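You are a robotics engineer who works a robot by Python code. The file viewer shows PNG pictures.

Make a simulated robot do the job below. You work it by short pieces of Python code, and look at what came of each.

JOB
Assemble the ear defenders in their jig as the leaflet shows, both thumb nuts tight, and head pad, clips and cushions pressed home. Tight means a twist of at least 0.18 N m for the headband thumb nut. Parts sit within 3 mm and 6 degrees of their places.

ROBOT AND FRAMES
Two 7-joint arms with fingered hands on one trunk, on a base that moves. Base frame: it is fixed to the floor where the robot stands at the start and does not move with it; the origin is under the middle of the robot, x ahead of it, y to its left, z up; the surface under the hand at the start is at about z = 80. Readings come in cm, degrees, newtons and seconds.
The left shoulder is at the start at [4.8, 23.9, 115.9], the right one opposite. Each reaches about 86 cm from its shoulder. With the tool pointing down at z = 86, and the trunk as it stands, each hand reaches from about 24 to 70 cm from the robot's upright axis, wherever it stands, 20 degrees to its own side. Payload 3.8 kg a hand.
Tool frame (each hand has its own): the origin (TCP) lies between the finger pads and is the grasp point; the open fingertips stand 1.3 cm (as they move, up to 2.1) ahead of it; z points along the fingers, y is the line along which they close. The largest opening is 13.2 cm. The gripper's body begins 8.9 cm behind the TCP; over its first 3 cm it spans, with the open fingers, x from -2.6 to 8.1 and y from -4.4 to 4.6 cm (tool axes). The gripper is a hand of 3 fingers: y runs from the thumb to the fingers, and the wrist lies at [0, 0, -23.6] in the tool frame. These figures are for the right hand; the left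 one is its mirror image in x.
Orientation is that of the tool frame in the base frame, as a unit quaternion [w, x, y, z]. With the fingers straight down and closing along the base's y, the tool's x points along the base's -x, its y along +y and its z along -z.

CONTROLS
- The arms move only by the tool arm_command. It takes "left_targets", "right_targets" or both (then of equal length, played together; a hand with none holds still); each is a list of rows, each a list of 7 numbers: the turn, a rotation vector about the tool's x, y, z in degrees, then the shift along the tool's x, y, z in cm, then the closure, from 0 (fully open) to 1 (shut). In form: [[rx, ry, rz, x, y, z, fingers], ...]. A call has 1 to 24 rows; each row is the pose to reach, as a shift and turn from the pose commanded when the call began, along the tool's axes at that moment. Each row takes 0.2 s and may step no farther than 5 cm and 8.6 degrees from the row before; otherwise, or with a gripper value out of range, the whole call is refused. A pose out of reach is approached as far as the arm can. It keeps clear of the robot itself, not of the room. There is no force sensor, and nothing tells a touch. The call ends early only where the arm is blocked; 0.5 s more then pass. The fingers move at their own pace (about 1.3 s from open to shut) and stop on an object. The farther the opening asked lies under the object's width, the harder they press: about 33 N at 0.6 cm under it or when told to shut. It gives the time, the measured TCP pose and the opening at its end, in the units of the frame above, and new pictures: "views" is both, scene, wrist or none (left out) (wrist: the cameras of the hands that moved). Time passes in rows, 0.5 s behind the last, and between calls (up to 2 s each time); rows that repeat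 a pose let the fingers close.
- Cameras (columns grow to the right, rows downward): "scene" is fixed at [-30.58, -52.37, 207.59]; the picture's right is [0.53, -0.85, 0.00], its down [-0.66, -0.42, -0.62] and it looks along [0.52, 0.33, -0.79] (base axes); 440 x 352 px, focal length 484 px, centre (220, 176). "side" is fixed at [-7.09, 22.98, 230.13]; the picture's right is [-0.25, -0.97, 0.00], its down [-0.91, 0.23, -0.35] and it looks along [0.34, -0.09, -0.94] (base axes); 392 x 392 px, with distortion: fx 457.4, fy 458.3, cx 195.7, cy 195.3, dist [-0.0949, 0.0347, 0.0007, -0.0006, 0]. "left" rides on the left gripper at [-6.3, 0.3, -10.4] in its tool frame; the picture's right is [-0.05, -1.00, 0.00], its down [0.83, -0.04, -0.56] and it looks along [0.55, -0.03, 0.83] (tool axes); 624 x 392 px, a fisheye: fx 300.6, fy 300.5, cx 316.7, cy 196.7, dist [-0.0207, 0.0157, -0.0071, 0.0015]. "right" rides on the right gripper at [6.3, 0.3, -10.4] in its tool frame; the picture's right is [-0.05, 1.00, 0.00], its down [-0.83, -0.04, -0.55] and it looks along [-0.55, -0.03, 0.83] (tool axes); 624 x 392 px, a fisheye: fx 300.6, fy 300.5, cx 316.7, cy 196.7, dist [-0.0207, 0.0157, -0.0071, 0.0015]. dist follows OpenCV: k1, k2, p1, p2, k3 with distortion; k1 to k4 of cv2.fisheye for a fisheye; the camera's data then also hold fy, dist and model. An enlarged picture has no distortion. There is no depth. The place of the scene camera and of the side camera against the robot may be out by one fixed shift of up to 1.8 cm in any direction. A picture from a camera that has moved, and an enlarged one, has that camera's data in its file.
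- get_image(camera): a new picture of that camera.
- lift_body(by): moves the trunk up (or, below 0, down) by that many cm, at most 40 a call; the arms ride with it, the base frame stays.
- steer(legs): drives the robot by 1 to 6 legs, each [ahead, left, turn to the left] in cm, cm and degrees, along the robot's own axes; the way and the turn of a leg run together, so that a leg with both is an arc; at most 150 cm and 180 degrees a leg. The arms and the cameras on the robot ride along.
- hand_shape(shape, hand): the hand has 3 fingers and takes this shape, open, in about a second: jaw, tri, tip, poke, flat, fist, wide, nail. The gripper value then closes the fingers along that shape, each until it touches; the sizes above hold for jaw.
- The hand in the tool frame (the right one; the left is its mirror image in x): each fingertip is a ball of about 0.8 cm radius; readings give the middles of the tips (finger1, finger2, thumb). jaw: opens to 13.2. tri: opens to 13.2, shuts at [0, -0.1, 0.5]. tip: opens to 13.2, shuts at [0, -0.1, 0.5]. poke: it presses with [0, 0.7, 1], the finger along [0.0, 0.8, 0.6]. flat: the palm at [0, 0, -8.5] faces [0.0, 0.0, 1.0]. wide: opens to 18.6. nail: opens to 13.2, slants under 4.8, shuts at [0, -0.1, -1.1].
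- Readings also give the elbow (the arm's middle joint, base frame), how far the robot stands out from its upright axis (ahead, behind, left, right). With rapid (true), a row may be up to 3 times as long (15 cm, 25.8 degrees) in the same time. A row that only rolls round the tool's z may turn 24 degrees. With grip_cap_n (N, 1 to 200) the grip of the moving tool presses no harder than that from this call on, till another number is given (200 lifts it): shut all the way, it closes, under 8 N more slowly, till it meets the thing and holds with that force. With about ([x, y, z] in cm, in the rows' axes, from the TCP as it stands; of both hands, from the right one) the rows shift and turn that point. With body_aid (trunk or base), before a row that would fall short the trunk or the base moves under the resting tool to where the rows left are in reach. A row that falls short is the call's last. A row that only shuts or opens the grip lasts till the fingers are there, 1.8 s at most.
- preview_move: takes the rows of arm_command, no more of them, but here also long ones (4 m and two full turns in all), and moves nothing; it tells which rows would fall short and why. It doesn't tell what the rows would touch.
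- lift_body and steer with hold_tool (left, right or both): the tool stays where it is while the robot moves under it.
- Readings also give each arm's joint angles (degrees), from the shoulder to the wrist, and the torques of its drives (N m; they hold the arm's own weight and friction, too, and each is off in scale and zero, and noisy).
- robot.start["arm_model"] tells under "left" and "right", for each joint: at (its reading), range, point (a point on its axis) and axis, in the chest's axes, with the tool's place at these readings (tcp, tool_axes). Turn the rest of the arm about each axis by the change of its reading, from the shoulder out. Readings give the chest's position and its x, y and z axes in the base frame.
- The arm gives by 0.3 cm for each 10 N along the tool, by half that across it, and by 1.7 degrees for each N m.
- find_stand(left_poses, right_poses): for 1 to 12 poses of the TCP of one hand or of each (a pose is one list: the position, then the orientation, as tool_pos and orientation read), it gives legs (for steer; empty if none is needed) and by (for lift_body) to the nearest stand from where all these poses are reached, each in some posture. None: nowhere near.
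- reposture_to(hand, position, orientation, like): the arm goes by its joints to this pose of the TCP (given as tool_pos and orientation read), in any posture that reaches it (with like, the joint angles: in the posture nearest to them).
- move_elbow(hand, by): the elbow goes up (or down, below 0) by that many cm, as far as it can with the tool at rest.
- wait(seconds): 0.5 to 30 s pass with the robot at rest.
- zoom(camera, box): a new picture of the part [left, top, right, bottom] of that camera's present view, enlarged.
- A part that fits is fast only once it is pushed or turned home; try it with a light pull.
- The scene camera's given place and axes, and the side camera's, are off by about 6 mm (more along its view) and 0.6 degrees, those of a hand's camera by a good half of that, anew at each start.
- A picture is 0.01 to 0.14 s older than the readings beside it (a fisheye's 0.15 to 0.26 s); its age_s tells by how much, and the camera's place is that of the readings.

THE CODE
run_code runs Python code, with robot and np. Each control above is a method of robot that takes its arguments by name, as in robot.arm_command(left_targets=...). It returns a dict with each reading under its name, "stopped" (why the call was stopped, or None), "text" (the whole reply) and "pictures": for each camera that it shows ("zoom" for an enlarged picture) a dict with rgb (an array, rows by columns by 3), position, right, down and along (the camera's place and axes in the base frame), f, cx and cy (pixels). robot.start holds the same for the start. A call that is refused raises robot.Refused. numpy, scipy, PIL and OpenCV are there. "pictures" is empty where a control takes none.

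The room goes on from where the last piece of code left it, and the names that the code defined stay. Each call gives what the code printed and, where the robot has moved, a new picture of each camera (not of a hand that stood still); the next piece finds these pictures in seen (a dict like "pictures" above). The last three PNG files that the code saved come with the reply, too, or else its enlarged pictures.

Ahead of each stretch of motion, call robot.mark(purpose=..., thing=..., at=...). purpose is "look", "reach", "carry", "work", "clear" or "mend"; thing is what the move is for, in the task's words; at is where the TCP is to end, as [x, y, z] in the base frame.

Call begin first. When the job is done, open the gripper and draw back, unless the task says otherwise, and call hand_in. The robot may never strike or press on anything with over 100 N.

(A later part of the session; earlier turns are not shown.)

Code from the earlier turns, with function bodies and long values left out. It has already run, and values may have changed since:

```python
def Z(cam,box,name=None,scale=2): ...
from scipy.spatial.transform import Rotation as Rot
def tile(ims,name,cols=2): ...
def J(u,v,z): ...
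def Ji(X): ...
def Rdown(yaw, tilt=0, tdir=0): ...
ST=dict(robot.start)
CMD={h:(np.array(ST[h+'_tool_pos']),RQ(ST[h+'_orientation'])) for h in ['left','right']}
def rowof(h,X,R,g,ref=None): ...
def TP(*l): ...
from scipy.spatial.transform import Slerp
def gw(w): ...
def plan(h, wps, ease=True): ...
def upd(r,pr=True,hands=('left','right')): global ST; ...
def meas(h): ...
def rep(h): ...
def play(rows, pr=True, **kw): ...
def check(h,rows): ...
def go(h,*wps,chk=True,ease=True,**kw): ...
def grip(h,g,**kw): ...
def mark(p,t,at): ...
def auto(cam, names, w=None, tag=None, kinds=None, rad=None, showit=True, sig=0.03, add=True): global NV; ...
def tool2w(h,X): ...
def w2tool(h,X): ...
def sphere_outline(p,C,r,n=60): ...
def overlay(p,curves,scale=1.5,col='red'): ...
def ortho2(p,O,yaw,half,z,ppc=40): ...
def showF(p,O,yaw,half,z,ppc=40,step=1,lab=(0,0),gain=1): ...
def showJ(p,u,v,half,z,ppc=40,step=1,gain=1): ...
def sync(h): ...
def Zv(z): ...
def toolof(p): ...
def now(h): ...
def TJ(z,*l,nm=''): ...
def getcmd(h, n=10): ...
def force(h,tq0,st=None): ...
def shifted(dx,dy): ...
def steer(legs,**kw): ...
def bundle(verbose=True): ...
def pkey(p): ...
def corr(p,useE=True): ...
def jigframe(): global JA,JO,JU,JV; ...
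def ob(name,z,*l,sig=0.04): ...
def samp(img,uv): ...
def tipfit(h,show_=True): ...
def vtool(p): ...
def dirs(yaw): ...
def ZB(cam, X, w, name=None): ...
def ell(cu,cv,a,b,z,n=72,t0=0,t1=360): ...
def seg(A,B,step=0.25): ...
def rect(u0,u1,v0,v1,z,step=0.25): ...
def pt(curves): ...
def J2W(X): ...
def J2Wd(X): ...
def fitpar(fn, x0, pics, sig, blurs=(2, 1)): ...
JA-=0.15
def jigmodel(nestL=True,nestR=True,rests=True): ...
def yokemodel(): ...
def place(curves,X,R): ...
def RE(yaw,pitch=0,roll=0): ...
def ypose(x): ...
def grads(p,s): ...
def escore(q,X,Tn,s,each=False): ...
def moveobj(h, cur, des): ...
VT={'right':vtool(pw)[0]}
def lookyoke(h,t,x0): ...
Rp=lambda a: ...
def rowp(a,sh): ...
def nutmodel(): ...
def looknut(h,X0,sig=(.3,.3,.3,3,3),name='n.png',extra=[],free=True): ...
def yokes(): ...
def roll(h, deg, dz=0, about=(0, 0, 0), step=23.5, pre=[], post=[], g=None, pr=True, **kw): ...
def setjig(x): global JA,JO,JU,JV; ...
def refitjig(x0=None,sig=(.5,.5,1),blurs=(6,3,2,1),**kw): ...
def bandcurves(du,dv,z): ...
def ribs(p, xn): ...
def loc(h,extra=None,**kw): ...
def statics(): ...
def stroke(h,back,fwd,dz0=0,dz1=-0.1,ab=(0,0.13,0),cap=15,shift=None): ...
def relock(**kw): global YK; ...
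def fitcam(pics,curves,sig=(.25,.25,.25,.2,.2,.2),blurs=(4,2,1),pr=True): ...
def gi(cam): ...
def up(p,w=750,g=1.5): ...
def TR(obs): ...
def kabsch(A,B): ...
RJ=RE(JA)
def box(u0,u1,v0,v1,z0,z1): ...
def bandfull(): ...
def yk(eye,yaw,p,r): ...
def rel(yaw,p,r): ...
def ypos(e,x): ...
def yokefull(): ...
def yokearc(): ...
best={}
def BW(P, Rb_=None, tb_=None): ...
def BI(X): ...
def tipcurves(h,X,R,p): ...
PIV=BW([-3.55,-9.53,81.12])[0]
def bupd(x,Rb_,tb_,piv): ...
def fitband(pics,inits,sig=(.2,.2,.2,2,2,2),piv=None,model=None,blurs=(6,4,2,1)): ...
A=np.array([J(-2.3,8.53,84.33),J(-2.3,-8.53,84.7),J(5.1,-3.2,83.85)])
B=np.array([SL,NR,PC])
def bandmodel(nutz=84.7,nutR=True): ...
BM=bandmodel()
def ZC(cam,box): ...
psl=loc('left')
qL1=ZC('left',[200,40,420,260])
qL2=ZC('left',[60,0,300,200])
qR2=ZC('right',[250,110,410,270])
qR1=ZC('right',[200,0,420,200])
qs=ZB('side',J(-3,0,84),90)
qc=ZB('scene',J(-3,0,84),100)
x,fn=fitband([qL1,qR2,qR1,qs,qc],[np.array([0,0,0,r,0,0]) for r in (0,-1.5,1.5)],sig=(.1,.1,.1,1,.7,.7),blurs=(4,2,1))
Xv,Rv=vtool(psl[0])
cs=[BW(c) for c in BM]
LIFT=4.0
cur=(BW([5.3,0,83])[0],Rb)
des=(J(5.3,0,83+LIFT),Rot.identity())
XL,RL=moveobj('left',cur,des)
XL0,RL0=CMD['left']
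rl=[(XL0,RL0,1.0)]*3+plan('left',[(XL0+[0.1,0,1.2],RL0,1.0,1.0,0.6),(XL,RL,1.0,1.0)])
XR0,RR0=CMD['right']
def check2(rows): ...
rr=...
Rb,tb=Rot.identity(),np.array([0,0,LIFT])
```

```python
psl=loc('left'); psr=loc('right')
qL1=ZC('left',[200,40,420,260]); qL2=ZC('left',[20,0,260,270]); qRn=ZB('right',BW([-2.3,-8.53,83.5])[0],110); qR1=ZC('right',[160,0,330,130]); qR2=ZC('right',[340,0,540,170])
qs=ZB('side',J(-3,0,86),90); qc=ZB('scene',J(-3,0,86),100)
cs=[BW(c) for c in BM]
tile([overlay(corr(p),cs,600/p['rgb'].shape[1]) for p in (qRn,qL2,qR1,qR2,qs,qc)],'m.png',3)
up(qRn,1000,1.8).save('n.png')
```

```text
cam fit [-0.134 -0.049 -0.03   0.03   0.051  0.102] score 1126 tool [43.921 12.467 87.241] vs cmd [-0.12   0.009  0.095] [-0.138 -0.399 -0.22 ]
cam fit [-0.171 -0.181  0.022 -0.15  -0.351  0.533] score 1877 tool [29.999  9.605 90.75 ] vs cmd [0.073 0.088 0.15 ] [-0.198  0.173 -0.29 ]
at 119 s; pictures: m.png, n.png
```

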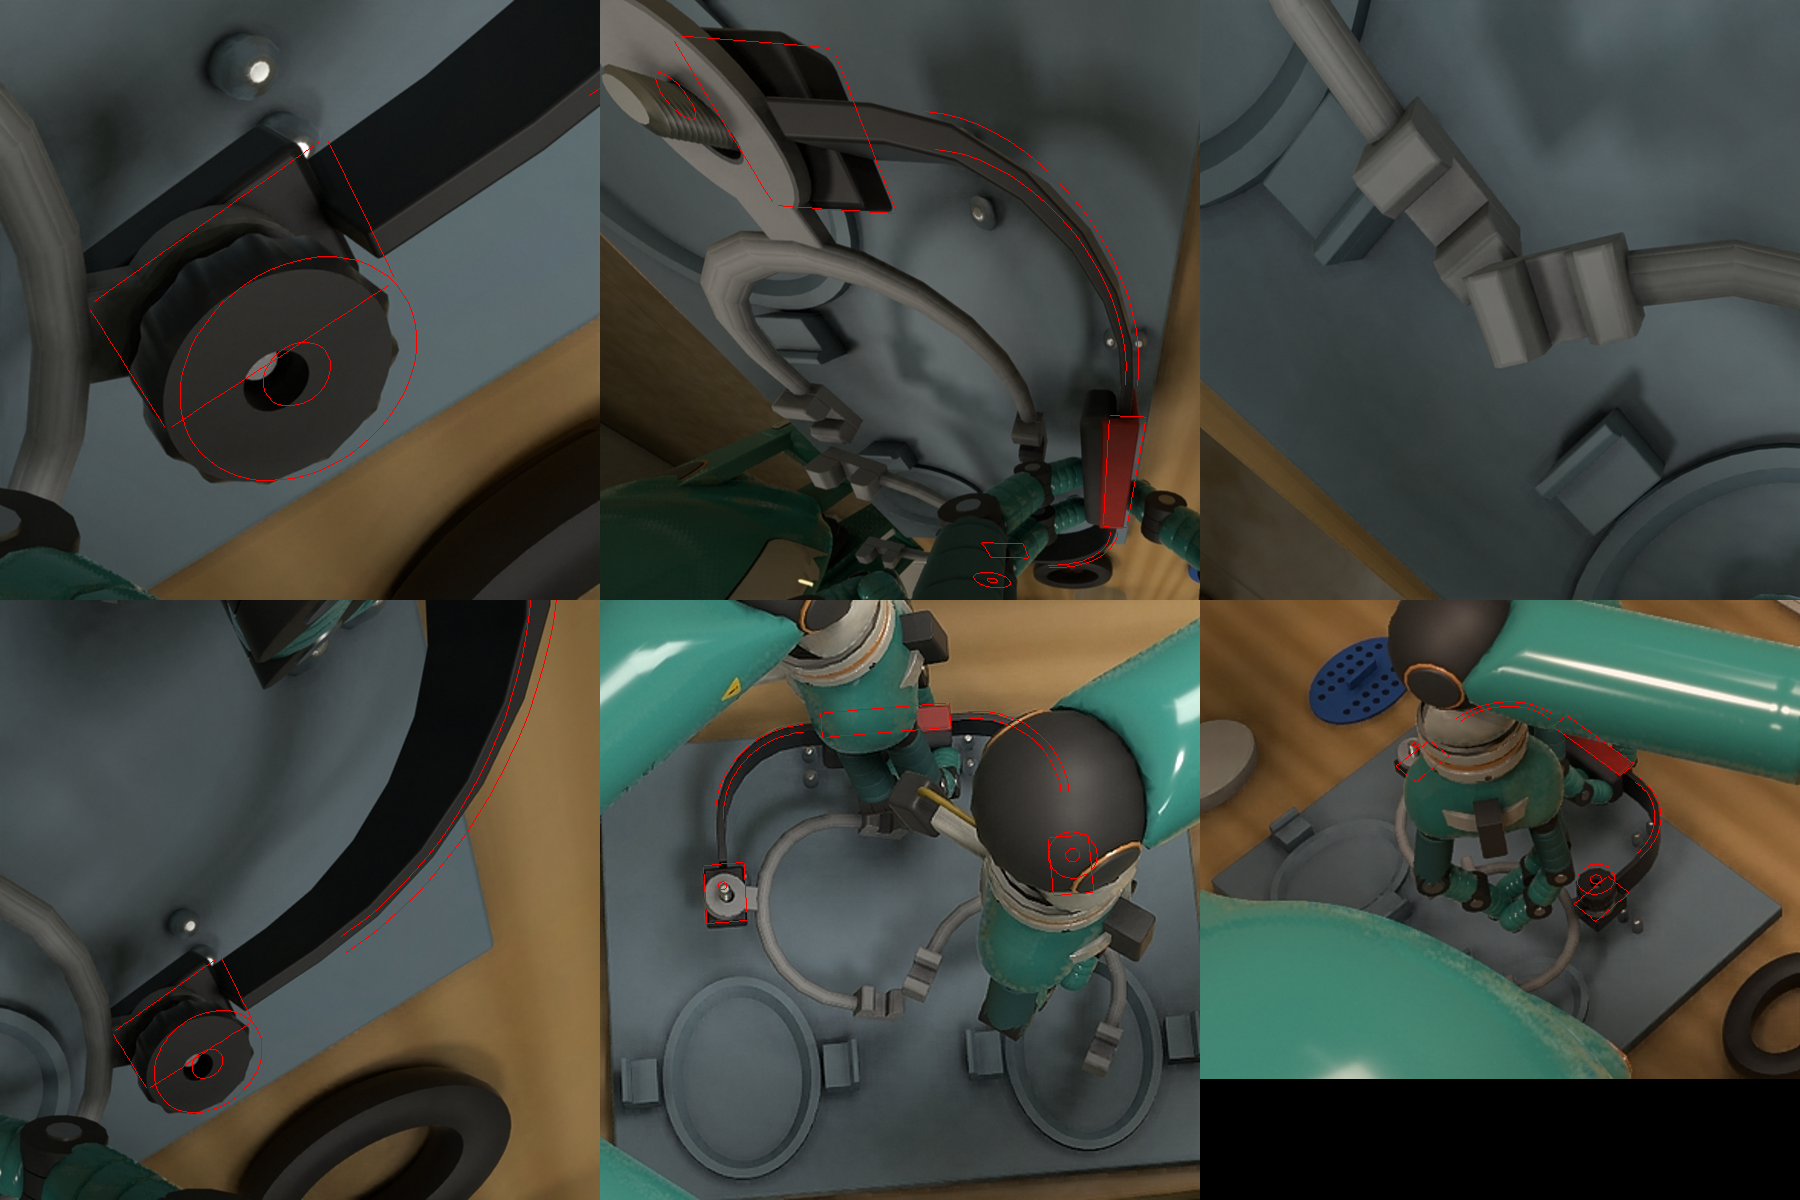

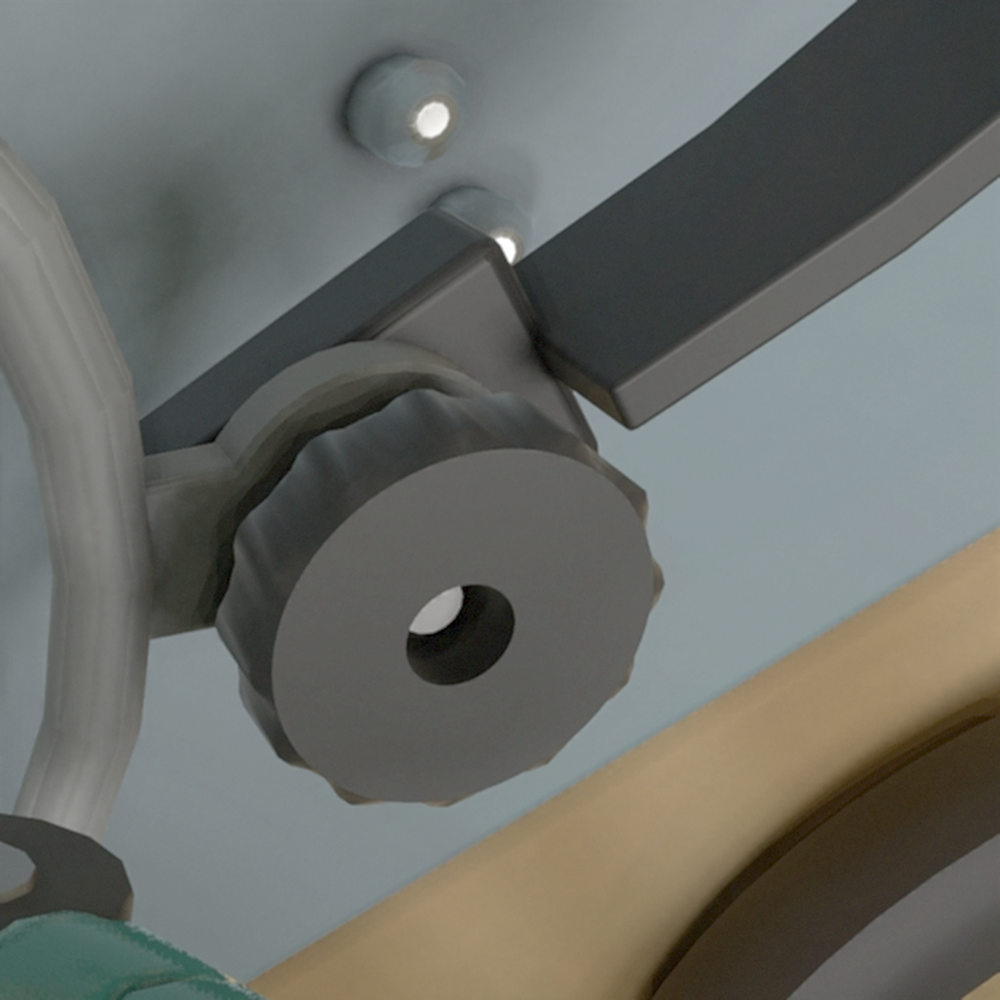

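```python
SL,e=TR([(qL2,(26,97),600),(qs,(125,288),600)]); print('left stud tip',Ji(SL),e)
NR,e=TR([(qRn,(276,381),600),(qc,(396,283),600)]); print('nut',Ji(NR),e)
PIV=BW([5.3,-1.7,82.8])[0]
x,fn=fitband([qRn,qR2,qL2,qs,qc],[np.array([0,0,0,0,p,0]) for p in (0,-1.5)],sig=(.1,.1,.1,1,1,1),blurs=(6,4,2,1)); Rb,tb=bupd(x,Rb,tb,PIV); print((RJ.inv()*Rb*RJ).as_euler('ZYX',degrees=True))
print('stud',Ji(BW([-2.3,8.53,84.33])[0]),'nut',Ji(BW([-2.3,-8.53,84.7])[0]),'pad',Ji(BW([5.8,0,83.85])[0]))
eL=BW([-2.3,8.53,82.5])[0]; eR=BW([-2.3,-8.53,82.4])[0]
def fityoke(e,inits,pics,sig=(.1,.1,.15,2,3,3)):
    res=[]
    for i in inits:
        x=fitpar(lambda x:place(yokefull(),*ypos(e,x)),np.array(i,float),pics,sig,blurs=(4,2,1)); X,Tn=pt(place(yokefull(),*ypos(e,x))); res.append((round(sum(escore(corr(q),X,Tn,1) for q in pics)),x))
    res.sort(key=lambda r:-r[0]); print(res[:2]); return res[0][1]
best['L']=fityoke(eL,[(-.1,.07,.4,y,p_,0) for y in (91,94) for p_ in (-17,-14)],[qL2,qR1,qs])
best['R']=fityoke(eR,[(0,0,0,y,p_,0) for y in (-25,-27) for p_ in (-2,1)],[qRn,qR1,qs])
for nm,e in(('L',eL),('R',eR)):
    X,R=ypos(e,best[nm]); print(nm,[Ji(X+R.apply([0,s*4.7,0])) for s in (1,-1)],'low',Ji(X+R.apply([-1.08,5.3,0])))
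cs=[BW(c) for c in BM]+place(yokefull(),*ypos(eL,best['L']))+place(yokefull(),*ypos(eR,best['R']))
tile([overlay(corr(p),cs,700/p['rgb'].shape[1]) for p in (qRn,qL2,qR1,qs)],'m.png',2)
```

```text
left stud tip [-2.586  8.397 88.838] [0.01, 0.01]
nut [-2.455 -8.606 88.449] [0.01, 0.05]
[(np.float64(2423.293117003117), array([-0.194,  0.025,  0.126,  2.825, -1.112,  0.62 ])), (np.float64(2384.8948959300214), array([-0.179,  0.016,  0.085,  2.187, -0.912,  0.404]))]
[ 0.593 -1.127  2.82 ]
stud [-2.637  8.388 88.807] nut [-2.451 -8.669 88.338] pad [ 5.567 -0.024 88.067]
[(548, array([  0.003,   0.025,   0.328,  93.24 , -13.511,   0.081])), (547, array([ -0.018,   0.022,   0.305,  93.429, -13.926,   0.426]))]
[(711, array([ -0.065,   0.084,  -0.01 , -27.893,  -0.921,  -0.699])), (711, array([ -0.045,   0.093,  -0.015, -27.87 ,  -1.138,  -0.128]))]
L [array([-6.746,  0.768, 85.039]), array([ 2.631,  1.399, 85.237])] low [-7.268 -0.307 84.724]
R [array([-7.218, -0.754, 86.14 ]), array([-11.524,  -9.101,  85.76 ])] low [-7.902  0.275 86.153]
at 119 s; pictures: m.png
```

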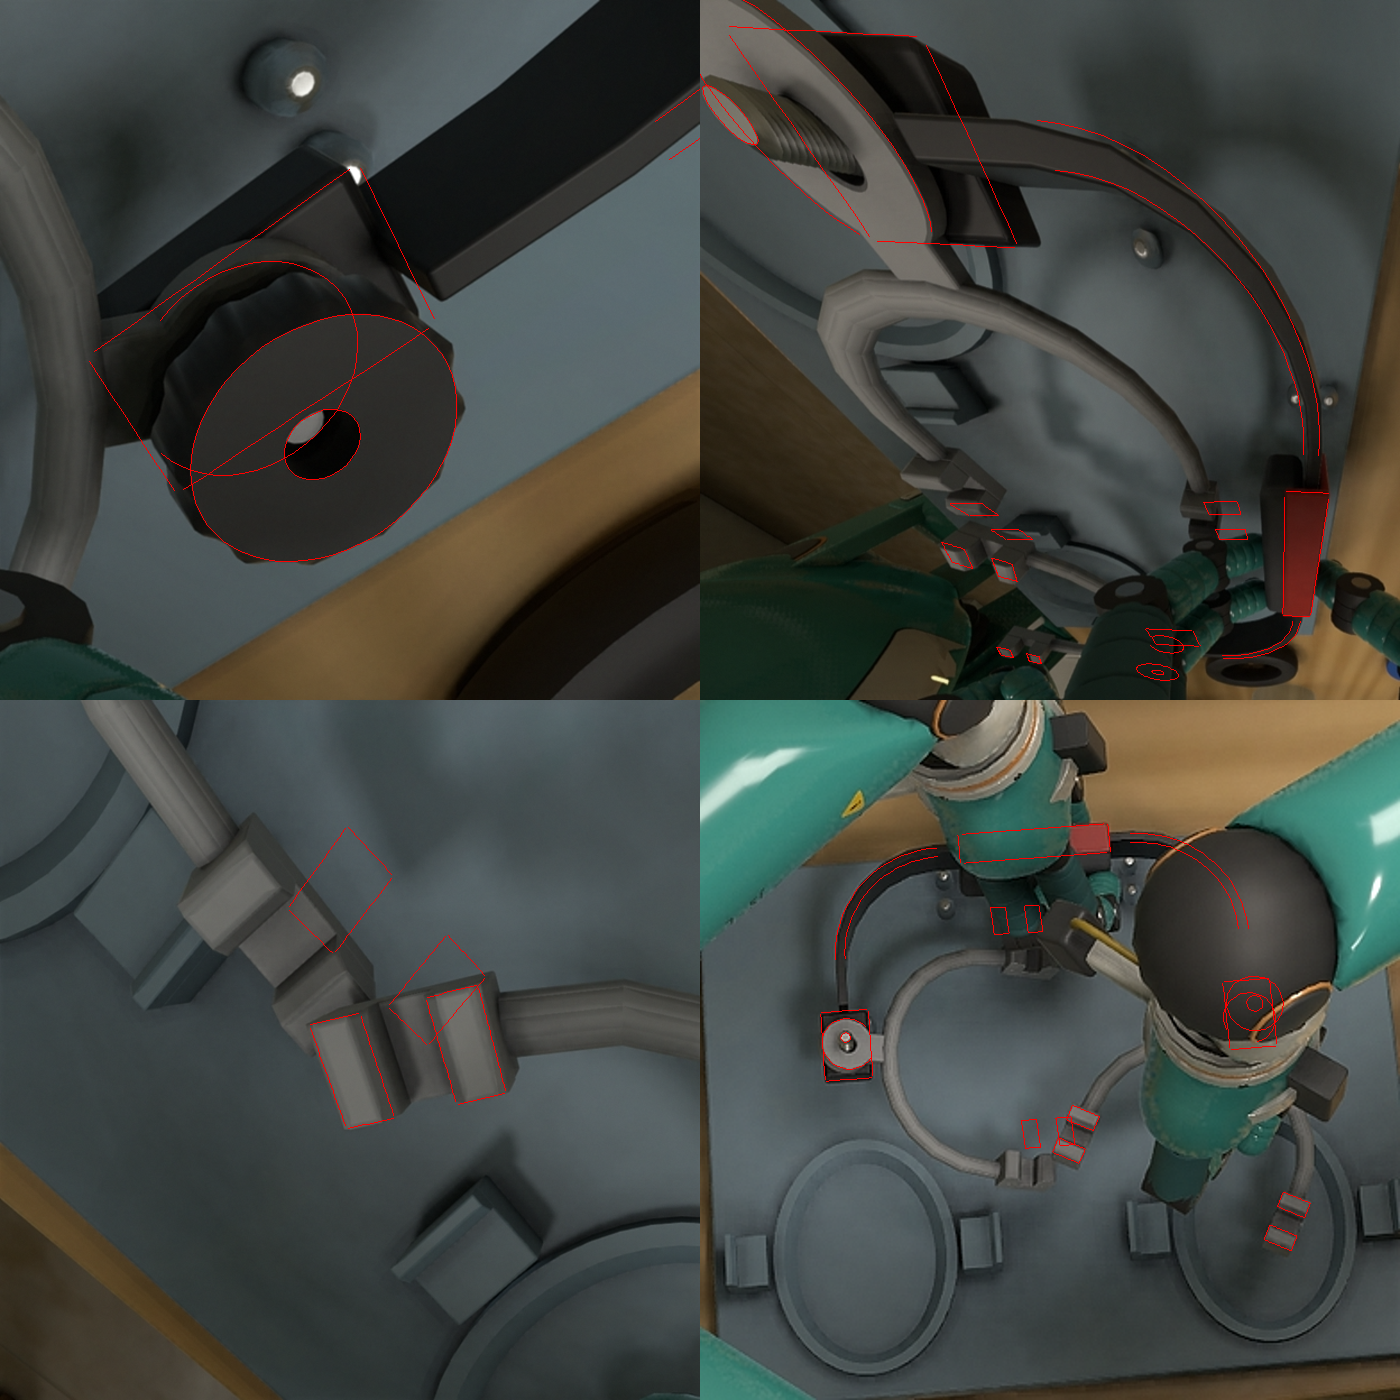

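```python
best['L']=fityoke(eL,[(-.05,.03,.35,y,p_,0) for y in (83,86) for p_ in (-17,-14)],[qL2,qR1,qs])
X,R=ypos(eL,best['L']); print([Ji(X+R.apply([0,s*4.7,0])) for s in (1,-1)],'low',Ji(X+R.apply([-1.08,5.3,0])))
cs=place(yokefull(),X,R)
tile([overlay(corr(p),cs,600/p['rgb'].shape[1]) for p in (qL2,qR1,qs)],'m.png',3)
# band to its true level pose
Rb_=RJ*Rot.from_euler('ZYX',[0.5,-1.0,2.4],degrees=True)*RJ.inv(); Pm=BW([5.3,0,83])[0]
XL,RL=moveobj('left',(Pm,Rb_),(J(5.3,0,83+LIFT),Rot.identity())); print(XL-CMD['left'][0])
def pushpose(stud,ang,side,zc,tip,yaw,lean=0,ldir=0,gap=0,along=7.6):
    # ball 'tip' (tool coords) against the inner face of fork 'side' of a yoke turned by ang about its stud
    c=np.array(stud)+RE(ang).apply([-along,side*(4.11-0.8-gap),0]); c[2]=zc; R=Rdown(yaw,lean,ldir)
    return J(*c)-R.apply(tip),R
f2=np.array([-1.2,0.16,0.37]); offR=VT['right']-CMD['right'][0]
sR=(-2.3,-8.53,0); zc=82.3+LIFT+0.45
wps=[]
X,R=pushpose(sR,-28,-1,zc,f2,-130,gap=0.9,along=8.3); wps.append((X-offR+[0,0,1.8],R,1.0,2,1)); wps.append((X-offR,R,1.0,1.5,0.3))
for a_ in np.linspace(-26,-1.0,6):
    X,R=pushpose(sR,a_,-1,zc,f2,-130+(a_+28)*0.8,along=8.3); wps.append((X-offR,R,1.0,0.8,0.3))
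rr=plan('right',wps); rl=plan('left',[(XL,RL,1.0,0.3)])
check2({'left':rl,'right':rr}); print([Ji(w[0]) for w in wps])
```

```text
[(1175, array([  0.039,   0.091,   0.382,  83.164, -16.57 ,   1.963])), (1173, array([  0.03 ,   0.1  ,   0.366,  83.255, -16.411,   1.883]))]
[array([-8.014,  1.765, 84.862]), array([ 1.34 ,  0.851, 84.686])] low [-8.717  0.811 84.512]
[ 0.199 -0.044 -0.144]
10 rows; ['every row is in reach']
[array([-10.349,  -5.744,  88.77 ]), array([-10.349,  -5.744,  86.97 ]), array([-10.831,  -6.836,  86.97 ]), array([-10.935,  -7.588,  86.97 ]), array([-10.973,  -8.344,  86.97 ]), array([-10.944,  -9.099,  86.97 ]), array([-10.849,  -9.847,  86.97 ]), array([-10.689, -10.583,  86.97 ])]
at 119 s; pictures: scene, side, m.png
```

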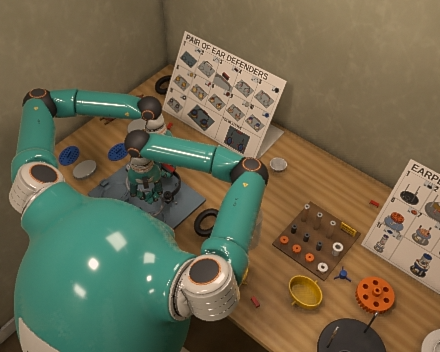

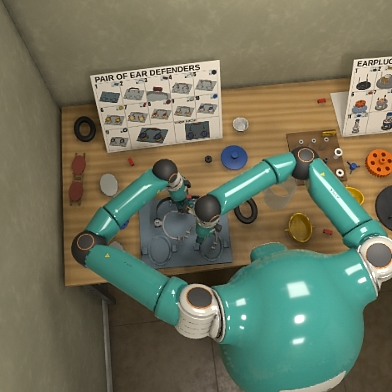

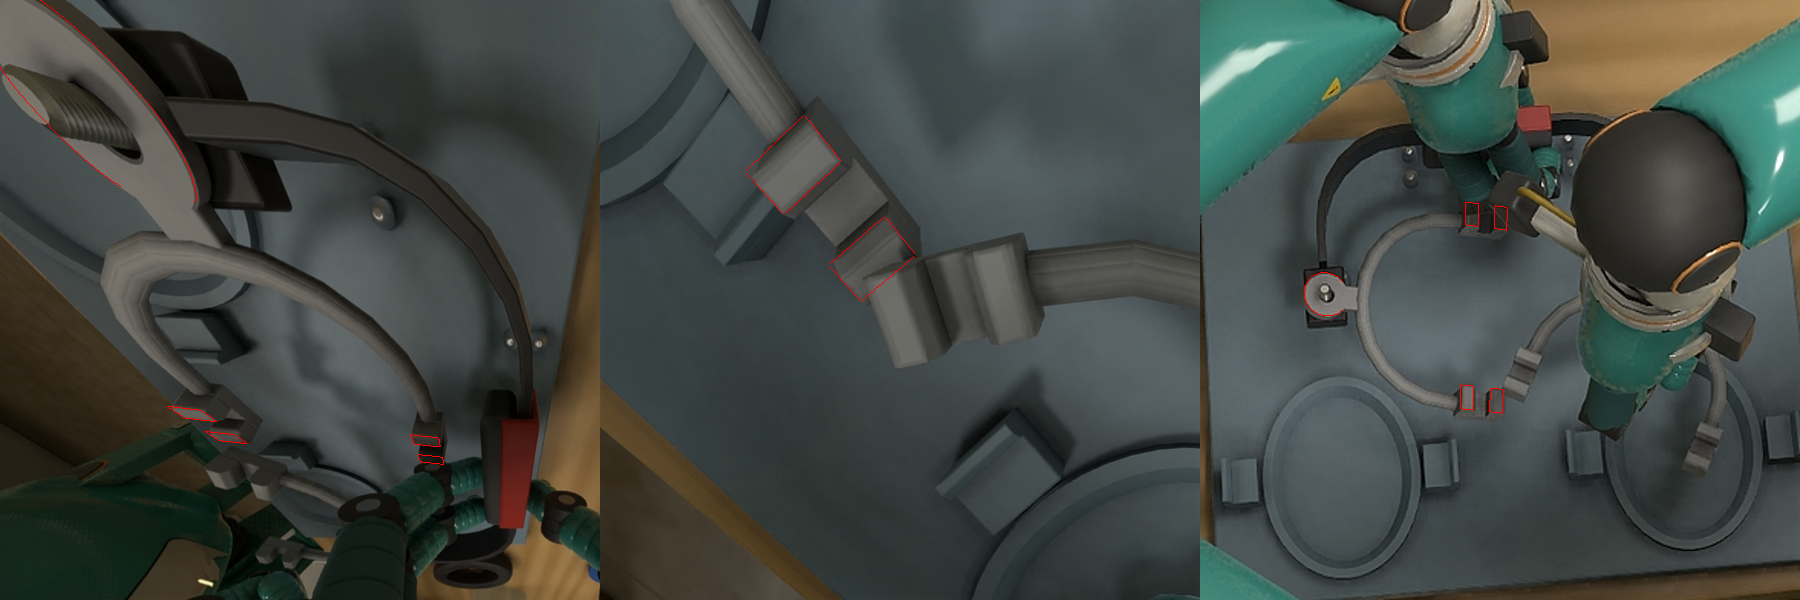

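```python
mark('mend','right yoke',wps[-1][0])
tqR0=list(ST['right_joint torques']); tqL0=list(ST['left_joint torques'])
play({'left':rl,'right':rr})
Rb,tb=Rot.identity(),np.array([0,0,LIFT])
```

```text
t=121.7 left at [44.2  12.37 87.02] d=[-0.04  -0.044  0.018] dR=[ 0.124 -0.401 -0.084] w=1.87 elbow=[27.5, 42.06, 112.86] v=24.9
   q=[75.6, 66.1, -63.8, 107.8, -85.5, 74.2, 45.3] tq=[12.96, 6.25, 7.2, 0.76, 0.28, -0.14, -0.13]
   tips=[[-1.16, 1.52, 0.54], [1.22, 1.56, 0.57], [0.0, -1.73, 0.24]]
t=121.7 right at [26.89  6.15 86.88] d=[ 0.053 -0.055 -0.09 ] dR=[ 0.067 -0.093  0.008] w=0.0 elbow=[37.0, -21.84, 111.53] v=-36.5
   q=[97.0, 13.6, -78.0, 108.7, 80.1, -88.9, 133.4] tq=[14.35, 2.96, 4.63, 1.15, 0.06, 0.11, -0.08]
   tips=[[1.18, 0.31, 0.39], [-1.2, 0.16, 0.37], [0.01, -0.46, 0.2]]
at 122 s; pictures: scene, right, side
```

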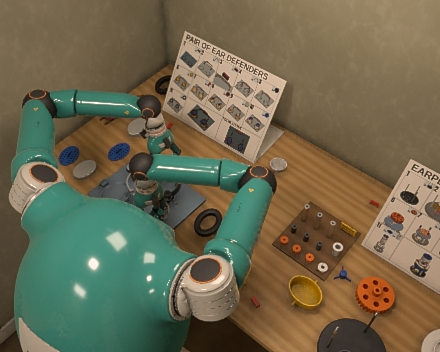

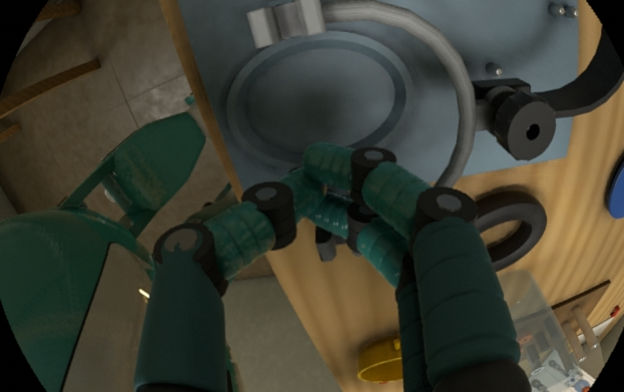

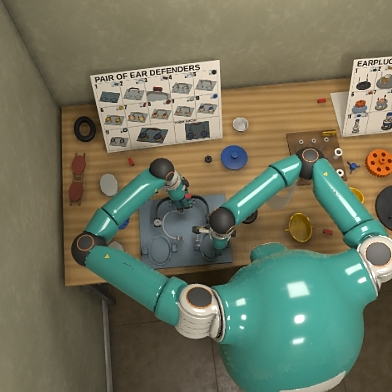

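```python
psl=loc('left'); psr=loc('right')
qL2=ZC('left',[20,0,260,270]); qRn=ZB('right',BW([-2.3,-8.53,83.5])[0],110); qR1=ZB('right',BW([-10,-3.8,83.5])[0],130); qR2=ZB('right',BW([-10,-13.2,83.5])[0],130)
qs=ZB('side',J(-3,0,86),100); qc=ZB('scene',J(-3,0,86),100)
PIV=BW([5.3,-1.7,82.8])[0]
x,fn=fitband([qRn,qL2,qs,qc],[np.array([0,0,0,0,p,y]) for p,y in ((0,0),(0,2))],sig=(.1,.1,.1,1,1,1),blurs=(6,4,2,1)); Rb,tb=bupd(x,Rb,tb,PIV); print((RJ.inv()*Rb*RJ).as_euler('ZYX',degrees=True))
print('stud',Ji(BW([-2.3,8.53,84.33])[0]),'nut',Ji(BW([-2.3,-8.53,84.7])[0]),'pad',Ji(BW([5.8,0,83.85])[0]))
eL=BW([-2.3,8.53,82.5])[0]; eR=BW([-2.3,-8.53,82.4])[0]
best['R']=fityoke(eR,[(0,0,0,y,-1,0) for y in (-6,-3,0,3)],[qR1,qR2,qs,qL2])
X,R=ypos(eR,best['R']); print([Ji(X+R.apply([0,s*4.7,0])) for s in (1,-1)])
cs=[BW(c) for c in BM]+place(yokefull(),*ypos(eL,best['L']))+place(yokefull(),*ypos(eR,best['R']))
tile([overlay(corr(p),cs,600/p['rgb'].shape[1]) for p in (qRn,qL2,qR1,qR2,qs,qc)],'m.png',3)
```

```text
cam fit [-0.055 -0.193  0.051 -0.073  0.145  0.137] score 1264 tool [44.114 12.499 87.056] vs cmd [-0.126  0.085  0.054] [-0.091 -0.591 -0.092]
cam fit [-0.144 -0.463 -0.153 -0.178 -0.488  0.518] score 1396 tool [26.827  6.443 86.904] vs cmd [-0.01   0.239 -0.066] [-0.12   0.262 -0.598]
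[(np.float64(2081.314651207038), array([-0.007,  0.062, -0.059,  0.89 , -0.364,  0.215])), (np.float64(2070.6141183211116), array([-0.017,  0.062, -0.105,  0.863, -0.015,  0.201]))]
[ 0.212 -0.366  0.889]
stud [-2.355  8.539 88.381] nut [-2.293 -8.525 88.486] pad [ 5.78   0.047 87.821]
[(756, array([-0.092,  0.041,  0.102, -0.507, -3.396,  5.662])), (749, array([ 0.03 ,  0.1  , -0.018,  2.69 ,  0.316, -1.074]))]
[array([-10.116,  -3.747,  86.317]), array([-10.102, -13.086,  85.246])]
at 122 s; pictures: m.png
```

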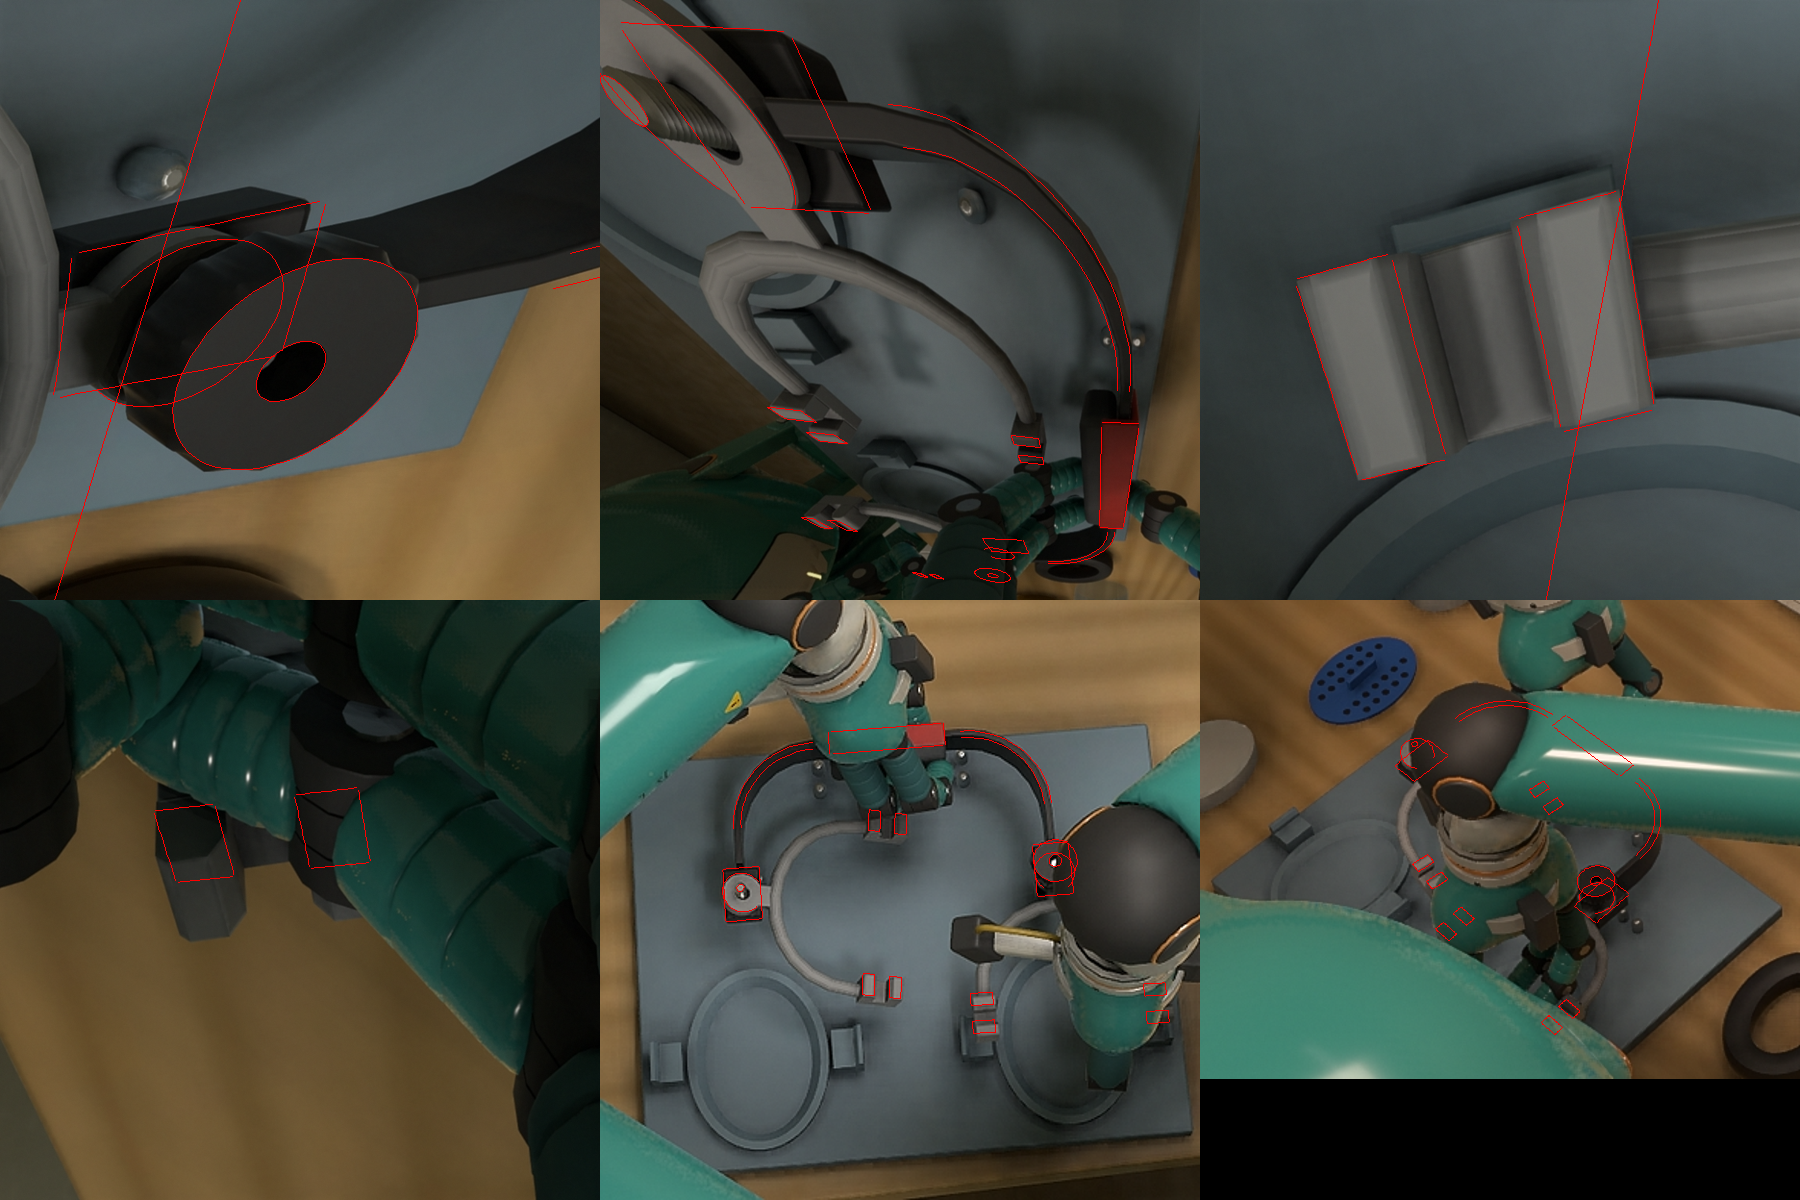

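```python
f1=np.array([1.18,0.31,0.39]); sL=(-2.33,8.55,0); zc=85.15
X0,R0=CMD['right']
wps=[(X0+RJ.apply([0.2,1.0,3.2]),Rdown(-100,4,JA+90),1.0,3,1.5)]
X,R=pushpose(sL,83,1,zc,f1,-25,20,JA+90,gap=0.8,along=7.8); wps.append((X+RJ.apply([-0.4,-0.8,4.3]),Rdown(-35,20,JA+90),1.0,4,1.5)); wps.append((X,R,1.0,2,0.5))
for a_,v_ in zip(np.linspace(80,3.0,10),[1.2]+[1.5]*7+[1.0,0.6]):
    X,R=pushpose(sL,a_,1,zc,f1,-100+a_*0.9,20,JA+90,along=7.8); wps.append((X,R,1.0,v_,0.5))
rr=plan('right',wps); ok=check('right',rr); print([np.round(Ji(w[0]),1) for w in wps])
```

```text
23 rows; every row is in reach
[array([-10.5,  -9.6,  90.2]), array([-5.1, -0.4, 89.6]), array([-4.7,  0.4, 85.3]), array([-5.9,  0.7, 85.3]), array([-7. ,  1.3, 85.2]), array([-8. ,  2.1, 85.2]), array([-8.9,  3.1, 85.2]), array([-9.6,  4.1, 85.1]), array([-10.2,   5.2,  85.1]), array([-10.5,   6.5,  85.1]), array([-10.7,   7.7,  85.1]), array([-10.7,   9. ,  85.1]), array([-10.6,  10.2,  85.1])]
at 122 s; pictures: scene, side
```

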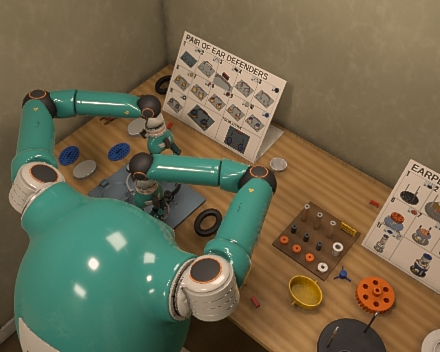

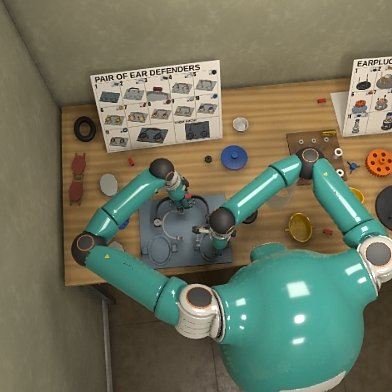

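```python
import cv2
Kf=np.array([[300.6,0,316.7],[0,300.5,196.7],[0,0,1]]); Df=np.array([-0.0207,0.0157,-0.0071,0.0015])
def toolray(h,u,v,xpl):
    n=cv2.fisheye.undistortPoints(np.array([[[u,v]]],float),Kf,Df)[0,0]
    if h=='right': o,r,d,a=np.array([6.3,.3,-10.4]),np.array([-.05,1,0]),np.array([-.83,-.04,-.55]),np.array([-.55,-.03,.83])
    else: o,r,d,a=np.array([-6.3,.3,-10.4]),np.array([-.05,-1,0]),np.array([.83,-.04,-.56]),np.array([.55,-.03,.83]); xpl=-xpl
    v_=a+n[0]*r+n[1]*d; return o+v_*(xpl-o[0])/v_[0]
for nm,h,P in (('shut','right',[(373,156),(450,203),(268,194),(183,240)]),('1.87','left',[(226,149),(160,196),(390,188),(468,234)]),('3.9','left',[(203,151),(135,199),(417,189),(489,241)]),('6','left',[(178,152),(120,203),(437,192),(503,245)])):
    print(nm,[np.round(toolray(h,*p,x),2) for p,x in zip(P,(2.05,2.15,0.95,1.1))])
```

```text
shut [array([ 2.05,  1.89, -1.75]), array([ 2.15,  3.42, -4.67]), array([ 0.95, -1.63, -2.04]), array([ 1.1 , -3.81, -4.5 ])]
1.87 [array([-2.05,  3.19, -1.24]), array([-2.15,  4.24, -4.42]), array([-0.95, -2.6 , -1.57]), array([-1.1 , -4.54, -4.24])]
3.9 [array([-2.05,  3.99, -1.43]), array([-2.15,  4.97, -4.62]), array([-0.95, -3.65, -1.54]), array([-1.1 , -5.18, -4.58])]
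6 [array([-2.05,  4.93, -1.51]), array([-2.15,  5.36, -4.84]), array([-0.95, -4.41, -1.68]), array([-1.1 , -5.63, -4.78])]
at 122 s; pictures: none, as the robot has not moved
```

```python
def handcaps(h,w):
    yt=w/2+0.85 if w>0.3 else 0.3; sx=1 if h=='right' else -1; C=[]
    ys=[.3,1.54,2.85,3.85,7.4]
    d=np.interp(yt,ys,[1.89,3.19,3.99,4.93,7.9]); m=np.interp(yt,ys,[3.42,4.24,4.97,5.45,7.1])
    for x in (1.2,-1.2):
        P=[(x,yt,.48),(x,d,-1.5),(x,m,-4.7),(x,3.2,-10)]; C+=[(P[0],P[1],.8),(P[1],P[1],.95),(P[1],P[2],.9),(P[2],P[2],1.1),(P[2],P[3],1.05)]
    d=np.interp(yt,ys,[1.63,2.6,3.65,4.41,7.6]); m=np.interp(yt,ys,[3.81,4.54,5.18,5.63,7.2])
    P=[(0,-yt-.05,.4),(0,-d,-1.65),(0,-m,-4.6),(0,-3.2,-10)]; C+=[(P[0],P[1],.9),(P[1],P[1],1.05),(P[1],P[2],1.0),(P[2],P[2],1.25),(P[2],P[3],1.2)]
    C+=[((0,-2,-11.5),(0,2,-11.5),2.7),((sx*6.3,0.3,-10.9),(sx*7,0.3,-13),1.8),((0,0,-14),(0,0,-23.6),3.5)]
    return [(np.array(a,float),np.array(b,float),r) for a,b,r in C]
def clr(h,X,R,w,cloud):
    P=R.inv().apply(cloud-X); best_=(9e9,0)
    for k,(a,b,r) in enumerate(handcaps(h,w)):
        ab=b-a; t=np.clip((P-a)@ab/max(ab@ab,1e-9),0,1); d=np.linalg.norm(P-a-t[:,None]*ab,axis=1).min()-r
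        if d<best_[0]: best_=(d,k)
    return best_
def clear(h,rows,clouds,w=None,sub=3):
    out={}
    X0,R0=CMD[h]; L=[]
    for X,R,g in rows:
        sl=Slerp([0,1],Rot.concatenate([R0,R]))
        for t in np.arange(1,sub+1)/sub: L.append((X0+(X-X0)*t,sl(t),13.2*(1-g) if w is None else w))
        X0,R0=X,R
    for nm,c in clouds.items():
        d=[clr(h,X,R,ww,c) for X,R,ww in L]; i=int(np.argmin([x[0] for x in d])); out[nm]=(round(d[i][0],2),'cap',d[i][1],'row',round((i+1)/sub,1))
    print(out); return out
def cloudbox(u0,u1,v0,v1,z0,z1,s=.2):
    g=np.stack(np.meshgrid(*[np.linspace(a,b,max(2,int(abs(b-a)/s)+1)) for a,b in((u0,u1),(v0,v1),(z0,z1))]),-1).reshape(-1,3); return g
def yokecloud():
    t=np.radians(np.linspace(-90,90,60)); c=[]
    for dr,dz in((0,.6),(0,0),(.3,.3),(-.3,.3),(.21,.51),(-.21,.51)): c.append(np.c_[1.4+(4.7+dr)*np.cos(t),(4.7+dr)*np.sin(t),np.full(60,dz)])
    c+=[cloudbox(-1.08,1.08,4.11,5.31,0,1.5),cloudbox(-1.08,1.08,-5.31,-4.11,0,1.5),ell(7.75,0,1.1,1.1,.5),cloudbox(6,6.8,-.55,.55,0,.5)]
    return np.vstack(c)
YC=yokecloud()
def bandcloud():
    c=[cloudbox(4.2,6.4,-3.2,3.2,81.2,83.85,.3)]+[np.array(x) for x in BM]
    for s in (1,-1): c+=[cloudbox(-.55,1.4,s*8.33,s*8.73,82.3,83.52),cloudbox(5.6,6,s*3.2,s*4.2,82.3,83.52)]
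    return np.vstack(c)
restsC=J2W(np.vstack([cloudbox(-11.25,-9.05,c+s*4.14,c+s*5.85,82,82.37) for c in(8.53,-8.53) for s in(1,-1)]+[cloudbox(-11.25,-9.05,c+s*5.55,c+s*5.85,82.4,83.0) for c in(8.53,-8.53) for s in(1,-1)]))
yR=J(-10.1,-8.47,86.3)+RJ.apply(YC)
wps=[(X0+RJ.apply([0.2,1.0,3.2]),Rdown(-100),1.0,3,1.5)]
X,R=pushpose(sL,83,1,zc,f1,-22,0,JA+90,gap=0.8,along=7.6); wps.append((X+RJ.apply([-0.4,-0.5,4.3]),Rdown(-32),1.0,4,1.5)); wps.append((X,R,1.0,2,0.5))
for a_,v_ in zip(np.linspace(80,3.0,10),[1.2]+[1.5]*7+[1.0,0.6]):
    X,R=pushpose(sL,a_,1,zc,f1,-100+a_*0.94,np.interp(a_,[3,20,60],[20,20,0]),JA+70,along=7.7); wps.append((X,R,1.0,v_,0.5))
rr=plan('right',wps); ok=check('right',rr)
Xl,Rl=CMD['left']; lhc=np.vstack([Xl+Rl.apply(a+(b-a)*t+r*d) for a,b,r in handcaps('left',1.87) for t in np.linspace(0,1,5) for d in np.vstack([np.eye(3),-np.eye(3)])])
o=clear('right',rr,dict(yokeR=yR,band=BW(bandcloud()),rests=restsC,left=lhc))
for a_ in (83,45,3):
    X,R=pushpose(sL,a_,1,zc,f1,-100+a_*0.94,np.interp(a_,[3,20,60],[20,20,0]),JA+70,along=7.7); e=J(-2.33,8.55,86.8); Ry=RE(JA+a_,-16.5,0); print(clr('right',X,R,0,e+Ry.apply(YC-[7.75,0,0])))
```

```text
24 rows; every row is in reach
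{'yokeR': (np.float64(0.07), 'cap', 5, 'row', 0.3), 'band': (np.float64(3.58), 'cap', 5, 'row', 5.0), 'rests': (np.float64(1.18), 'cap', 10, 'row', 16.0), 'left': (np.float64(2.44), 'cap', 7, 'row', 10.0)}
(np.float64(-0.011334835903263563), 0)
(np.float64(-0.014949797845165813), 0)
(np.float64(-0.035307143580166955), 0)
at 122 s; pictures: scene, side
```

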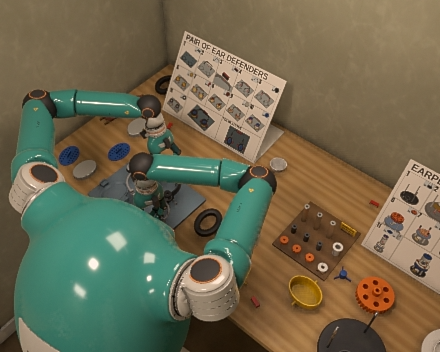

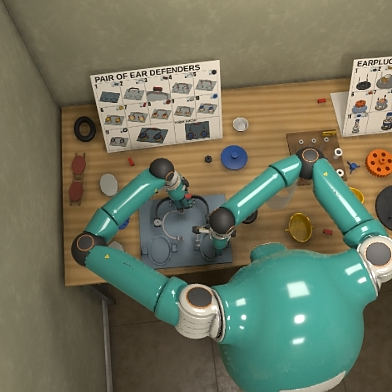

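```python
dmin=[round(clr('right',X,R,0,yR)[0],2) for X,R,g in rr]; print(dmin)
assert min(dmin[1:])>0.3
mark('mend','left yoke',wps[-1][0])
play({'right':rr})
```

```text
[np.float64(0.57), np.float64(2.25), np.float64(2.05), np.float64(1.25), np.float64(1.03), np.float64(1.19), np.float64(1.68), np.float64(2.37), np.float64(3.19), np.float64(3.65), np.float64(2.84), np.float64(2.04), np.float64(1.71), np.float64(1.54), np.float64(2.15), np.float64(2.8), np.float64(3.77), np.float64(4.98), np.float64(6.3), np.float64(7.58), np.float64(8.52), np.float64(9.18), np.float64(9.63), np.float64(9.79)]
t=127.0 right at [30.51 26.82 85.05] d=[-0.026  0.159 -0.053] dR=[-0.044  0.004 -0.068] w=0.0 elbow=[30.87, -9.98, 109.37] v=-25.9
   q=[98.4, -10.9, -77.0, 73.4, 62.4, -73.0, 113.8] tq=[13.34, 2.23, 4.54, 2.39, -0.07, 0.23, -0.07]
   tips=[[1.18, 0.31, 0.39], [-1.2, 0.16, 0.37], [0.01, -0.46, 0.2]]
at 127 s; pictures: scene, right, side
```

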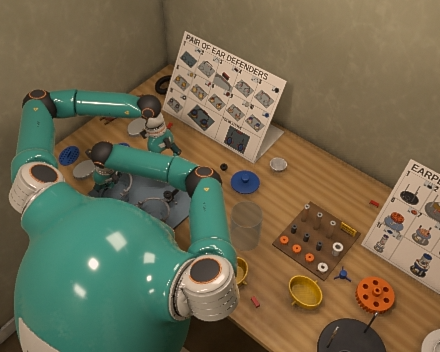

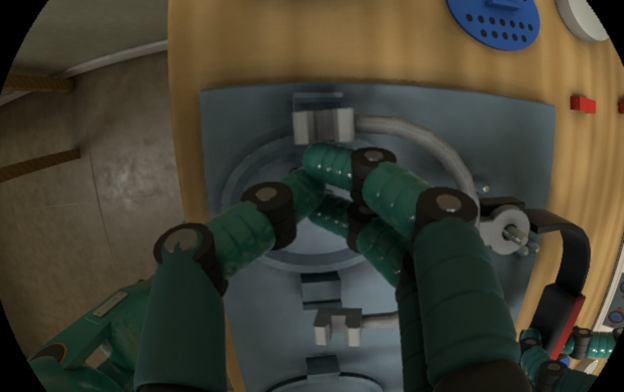

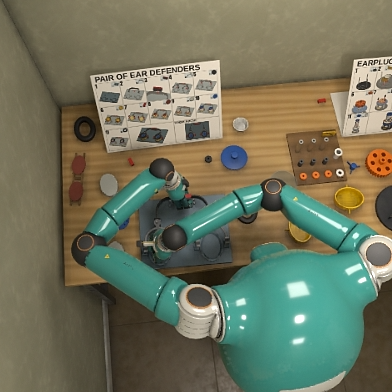

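```python
psl=loc('left'); psr=loc('right')
qL2=ZC('left',[20,0,260,270]); qRs=ZB('right',BW([-2.3,8.53,83.5])[0],130); qR1=ZB('right',BW([-9.8,13.2,81.5])[0],150); qR2=ZB('right',BW([-9.8,3.8,81.5])[0],130); qRn=ZB('right',BW([-2.3,-8.53,83.5])[0],110)
qs=ZB('side',J(-3,0,86),100); qc=ZB('scene',J(-3,0,86),100)
best['L']=fityoke(eL,[(0,0,.38,y,-16.5,0) for y in (-3,0,3,6)],[qR1,qR2,qs,qL2,qRs],sig=(.1,.1,.1,2,1.5,2))
X,R=ypos(eL,best['L']); print([Ji(X+R.apply([0,s*4.7,0])) for s in (1,-1)])
cs=[BW(c) for c in BM]+place(yokefull(),*ypos(eL,best['L']))+place(yokefull(),*ypos(eR,np.array([-.05,.04,0,-.5,-1.5,0])))
def ov(p,cs,w=600):
    q=corr(p); return overlay(q,[c for c in cs if (((np.atleast_2d(c)-q['position'])@q['along'])>1).all()],w/p['rgb'].shape[1])
tile([ov(p,cs) for p in (qRs,qL2,qR1,qR2,qs,qc)],'m.png',3)
```

```text
cam fit [-0.059 -0.188  0.038 -0.141  0.184  0.163] score 1221 tool [44.131 12.483 87.071] vs cmd [-0.11   0.07   0.069] [-0.176 -0.652 -0.093]
cam fit [-0.036 -0.257  0.014 -0.071 -0.227 -0.142] score 1077 tool [30.415 26.806 85.082] vs cmd [-0.121  0.145 -0.021] [ 0.023  0.323 -0.017]
[(1176, array([  0.08 ,   0.013,   0.248,   3.292, -16.16 ,  -0.795])), (1176, array([  0.08 ,   0.012,   0.251,   3.256, -16.1  ,  -0.667]))]
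[array([-9.952, 12.864, 84.596]), array([-9.414,  3.479, 84.579])]
at 127 s; pictures: m.png
```

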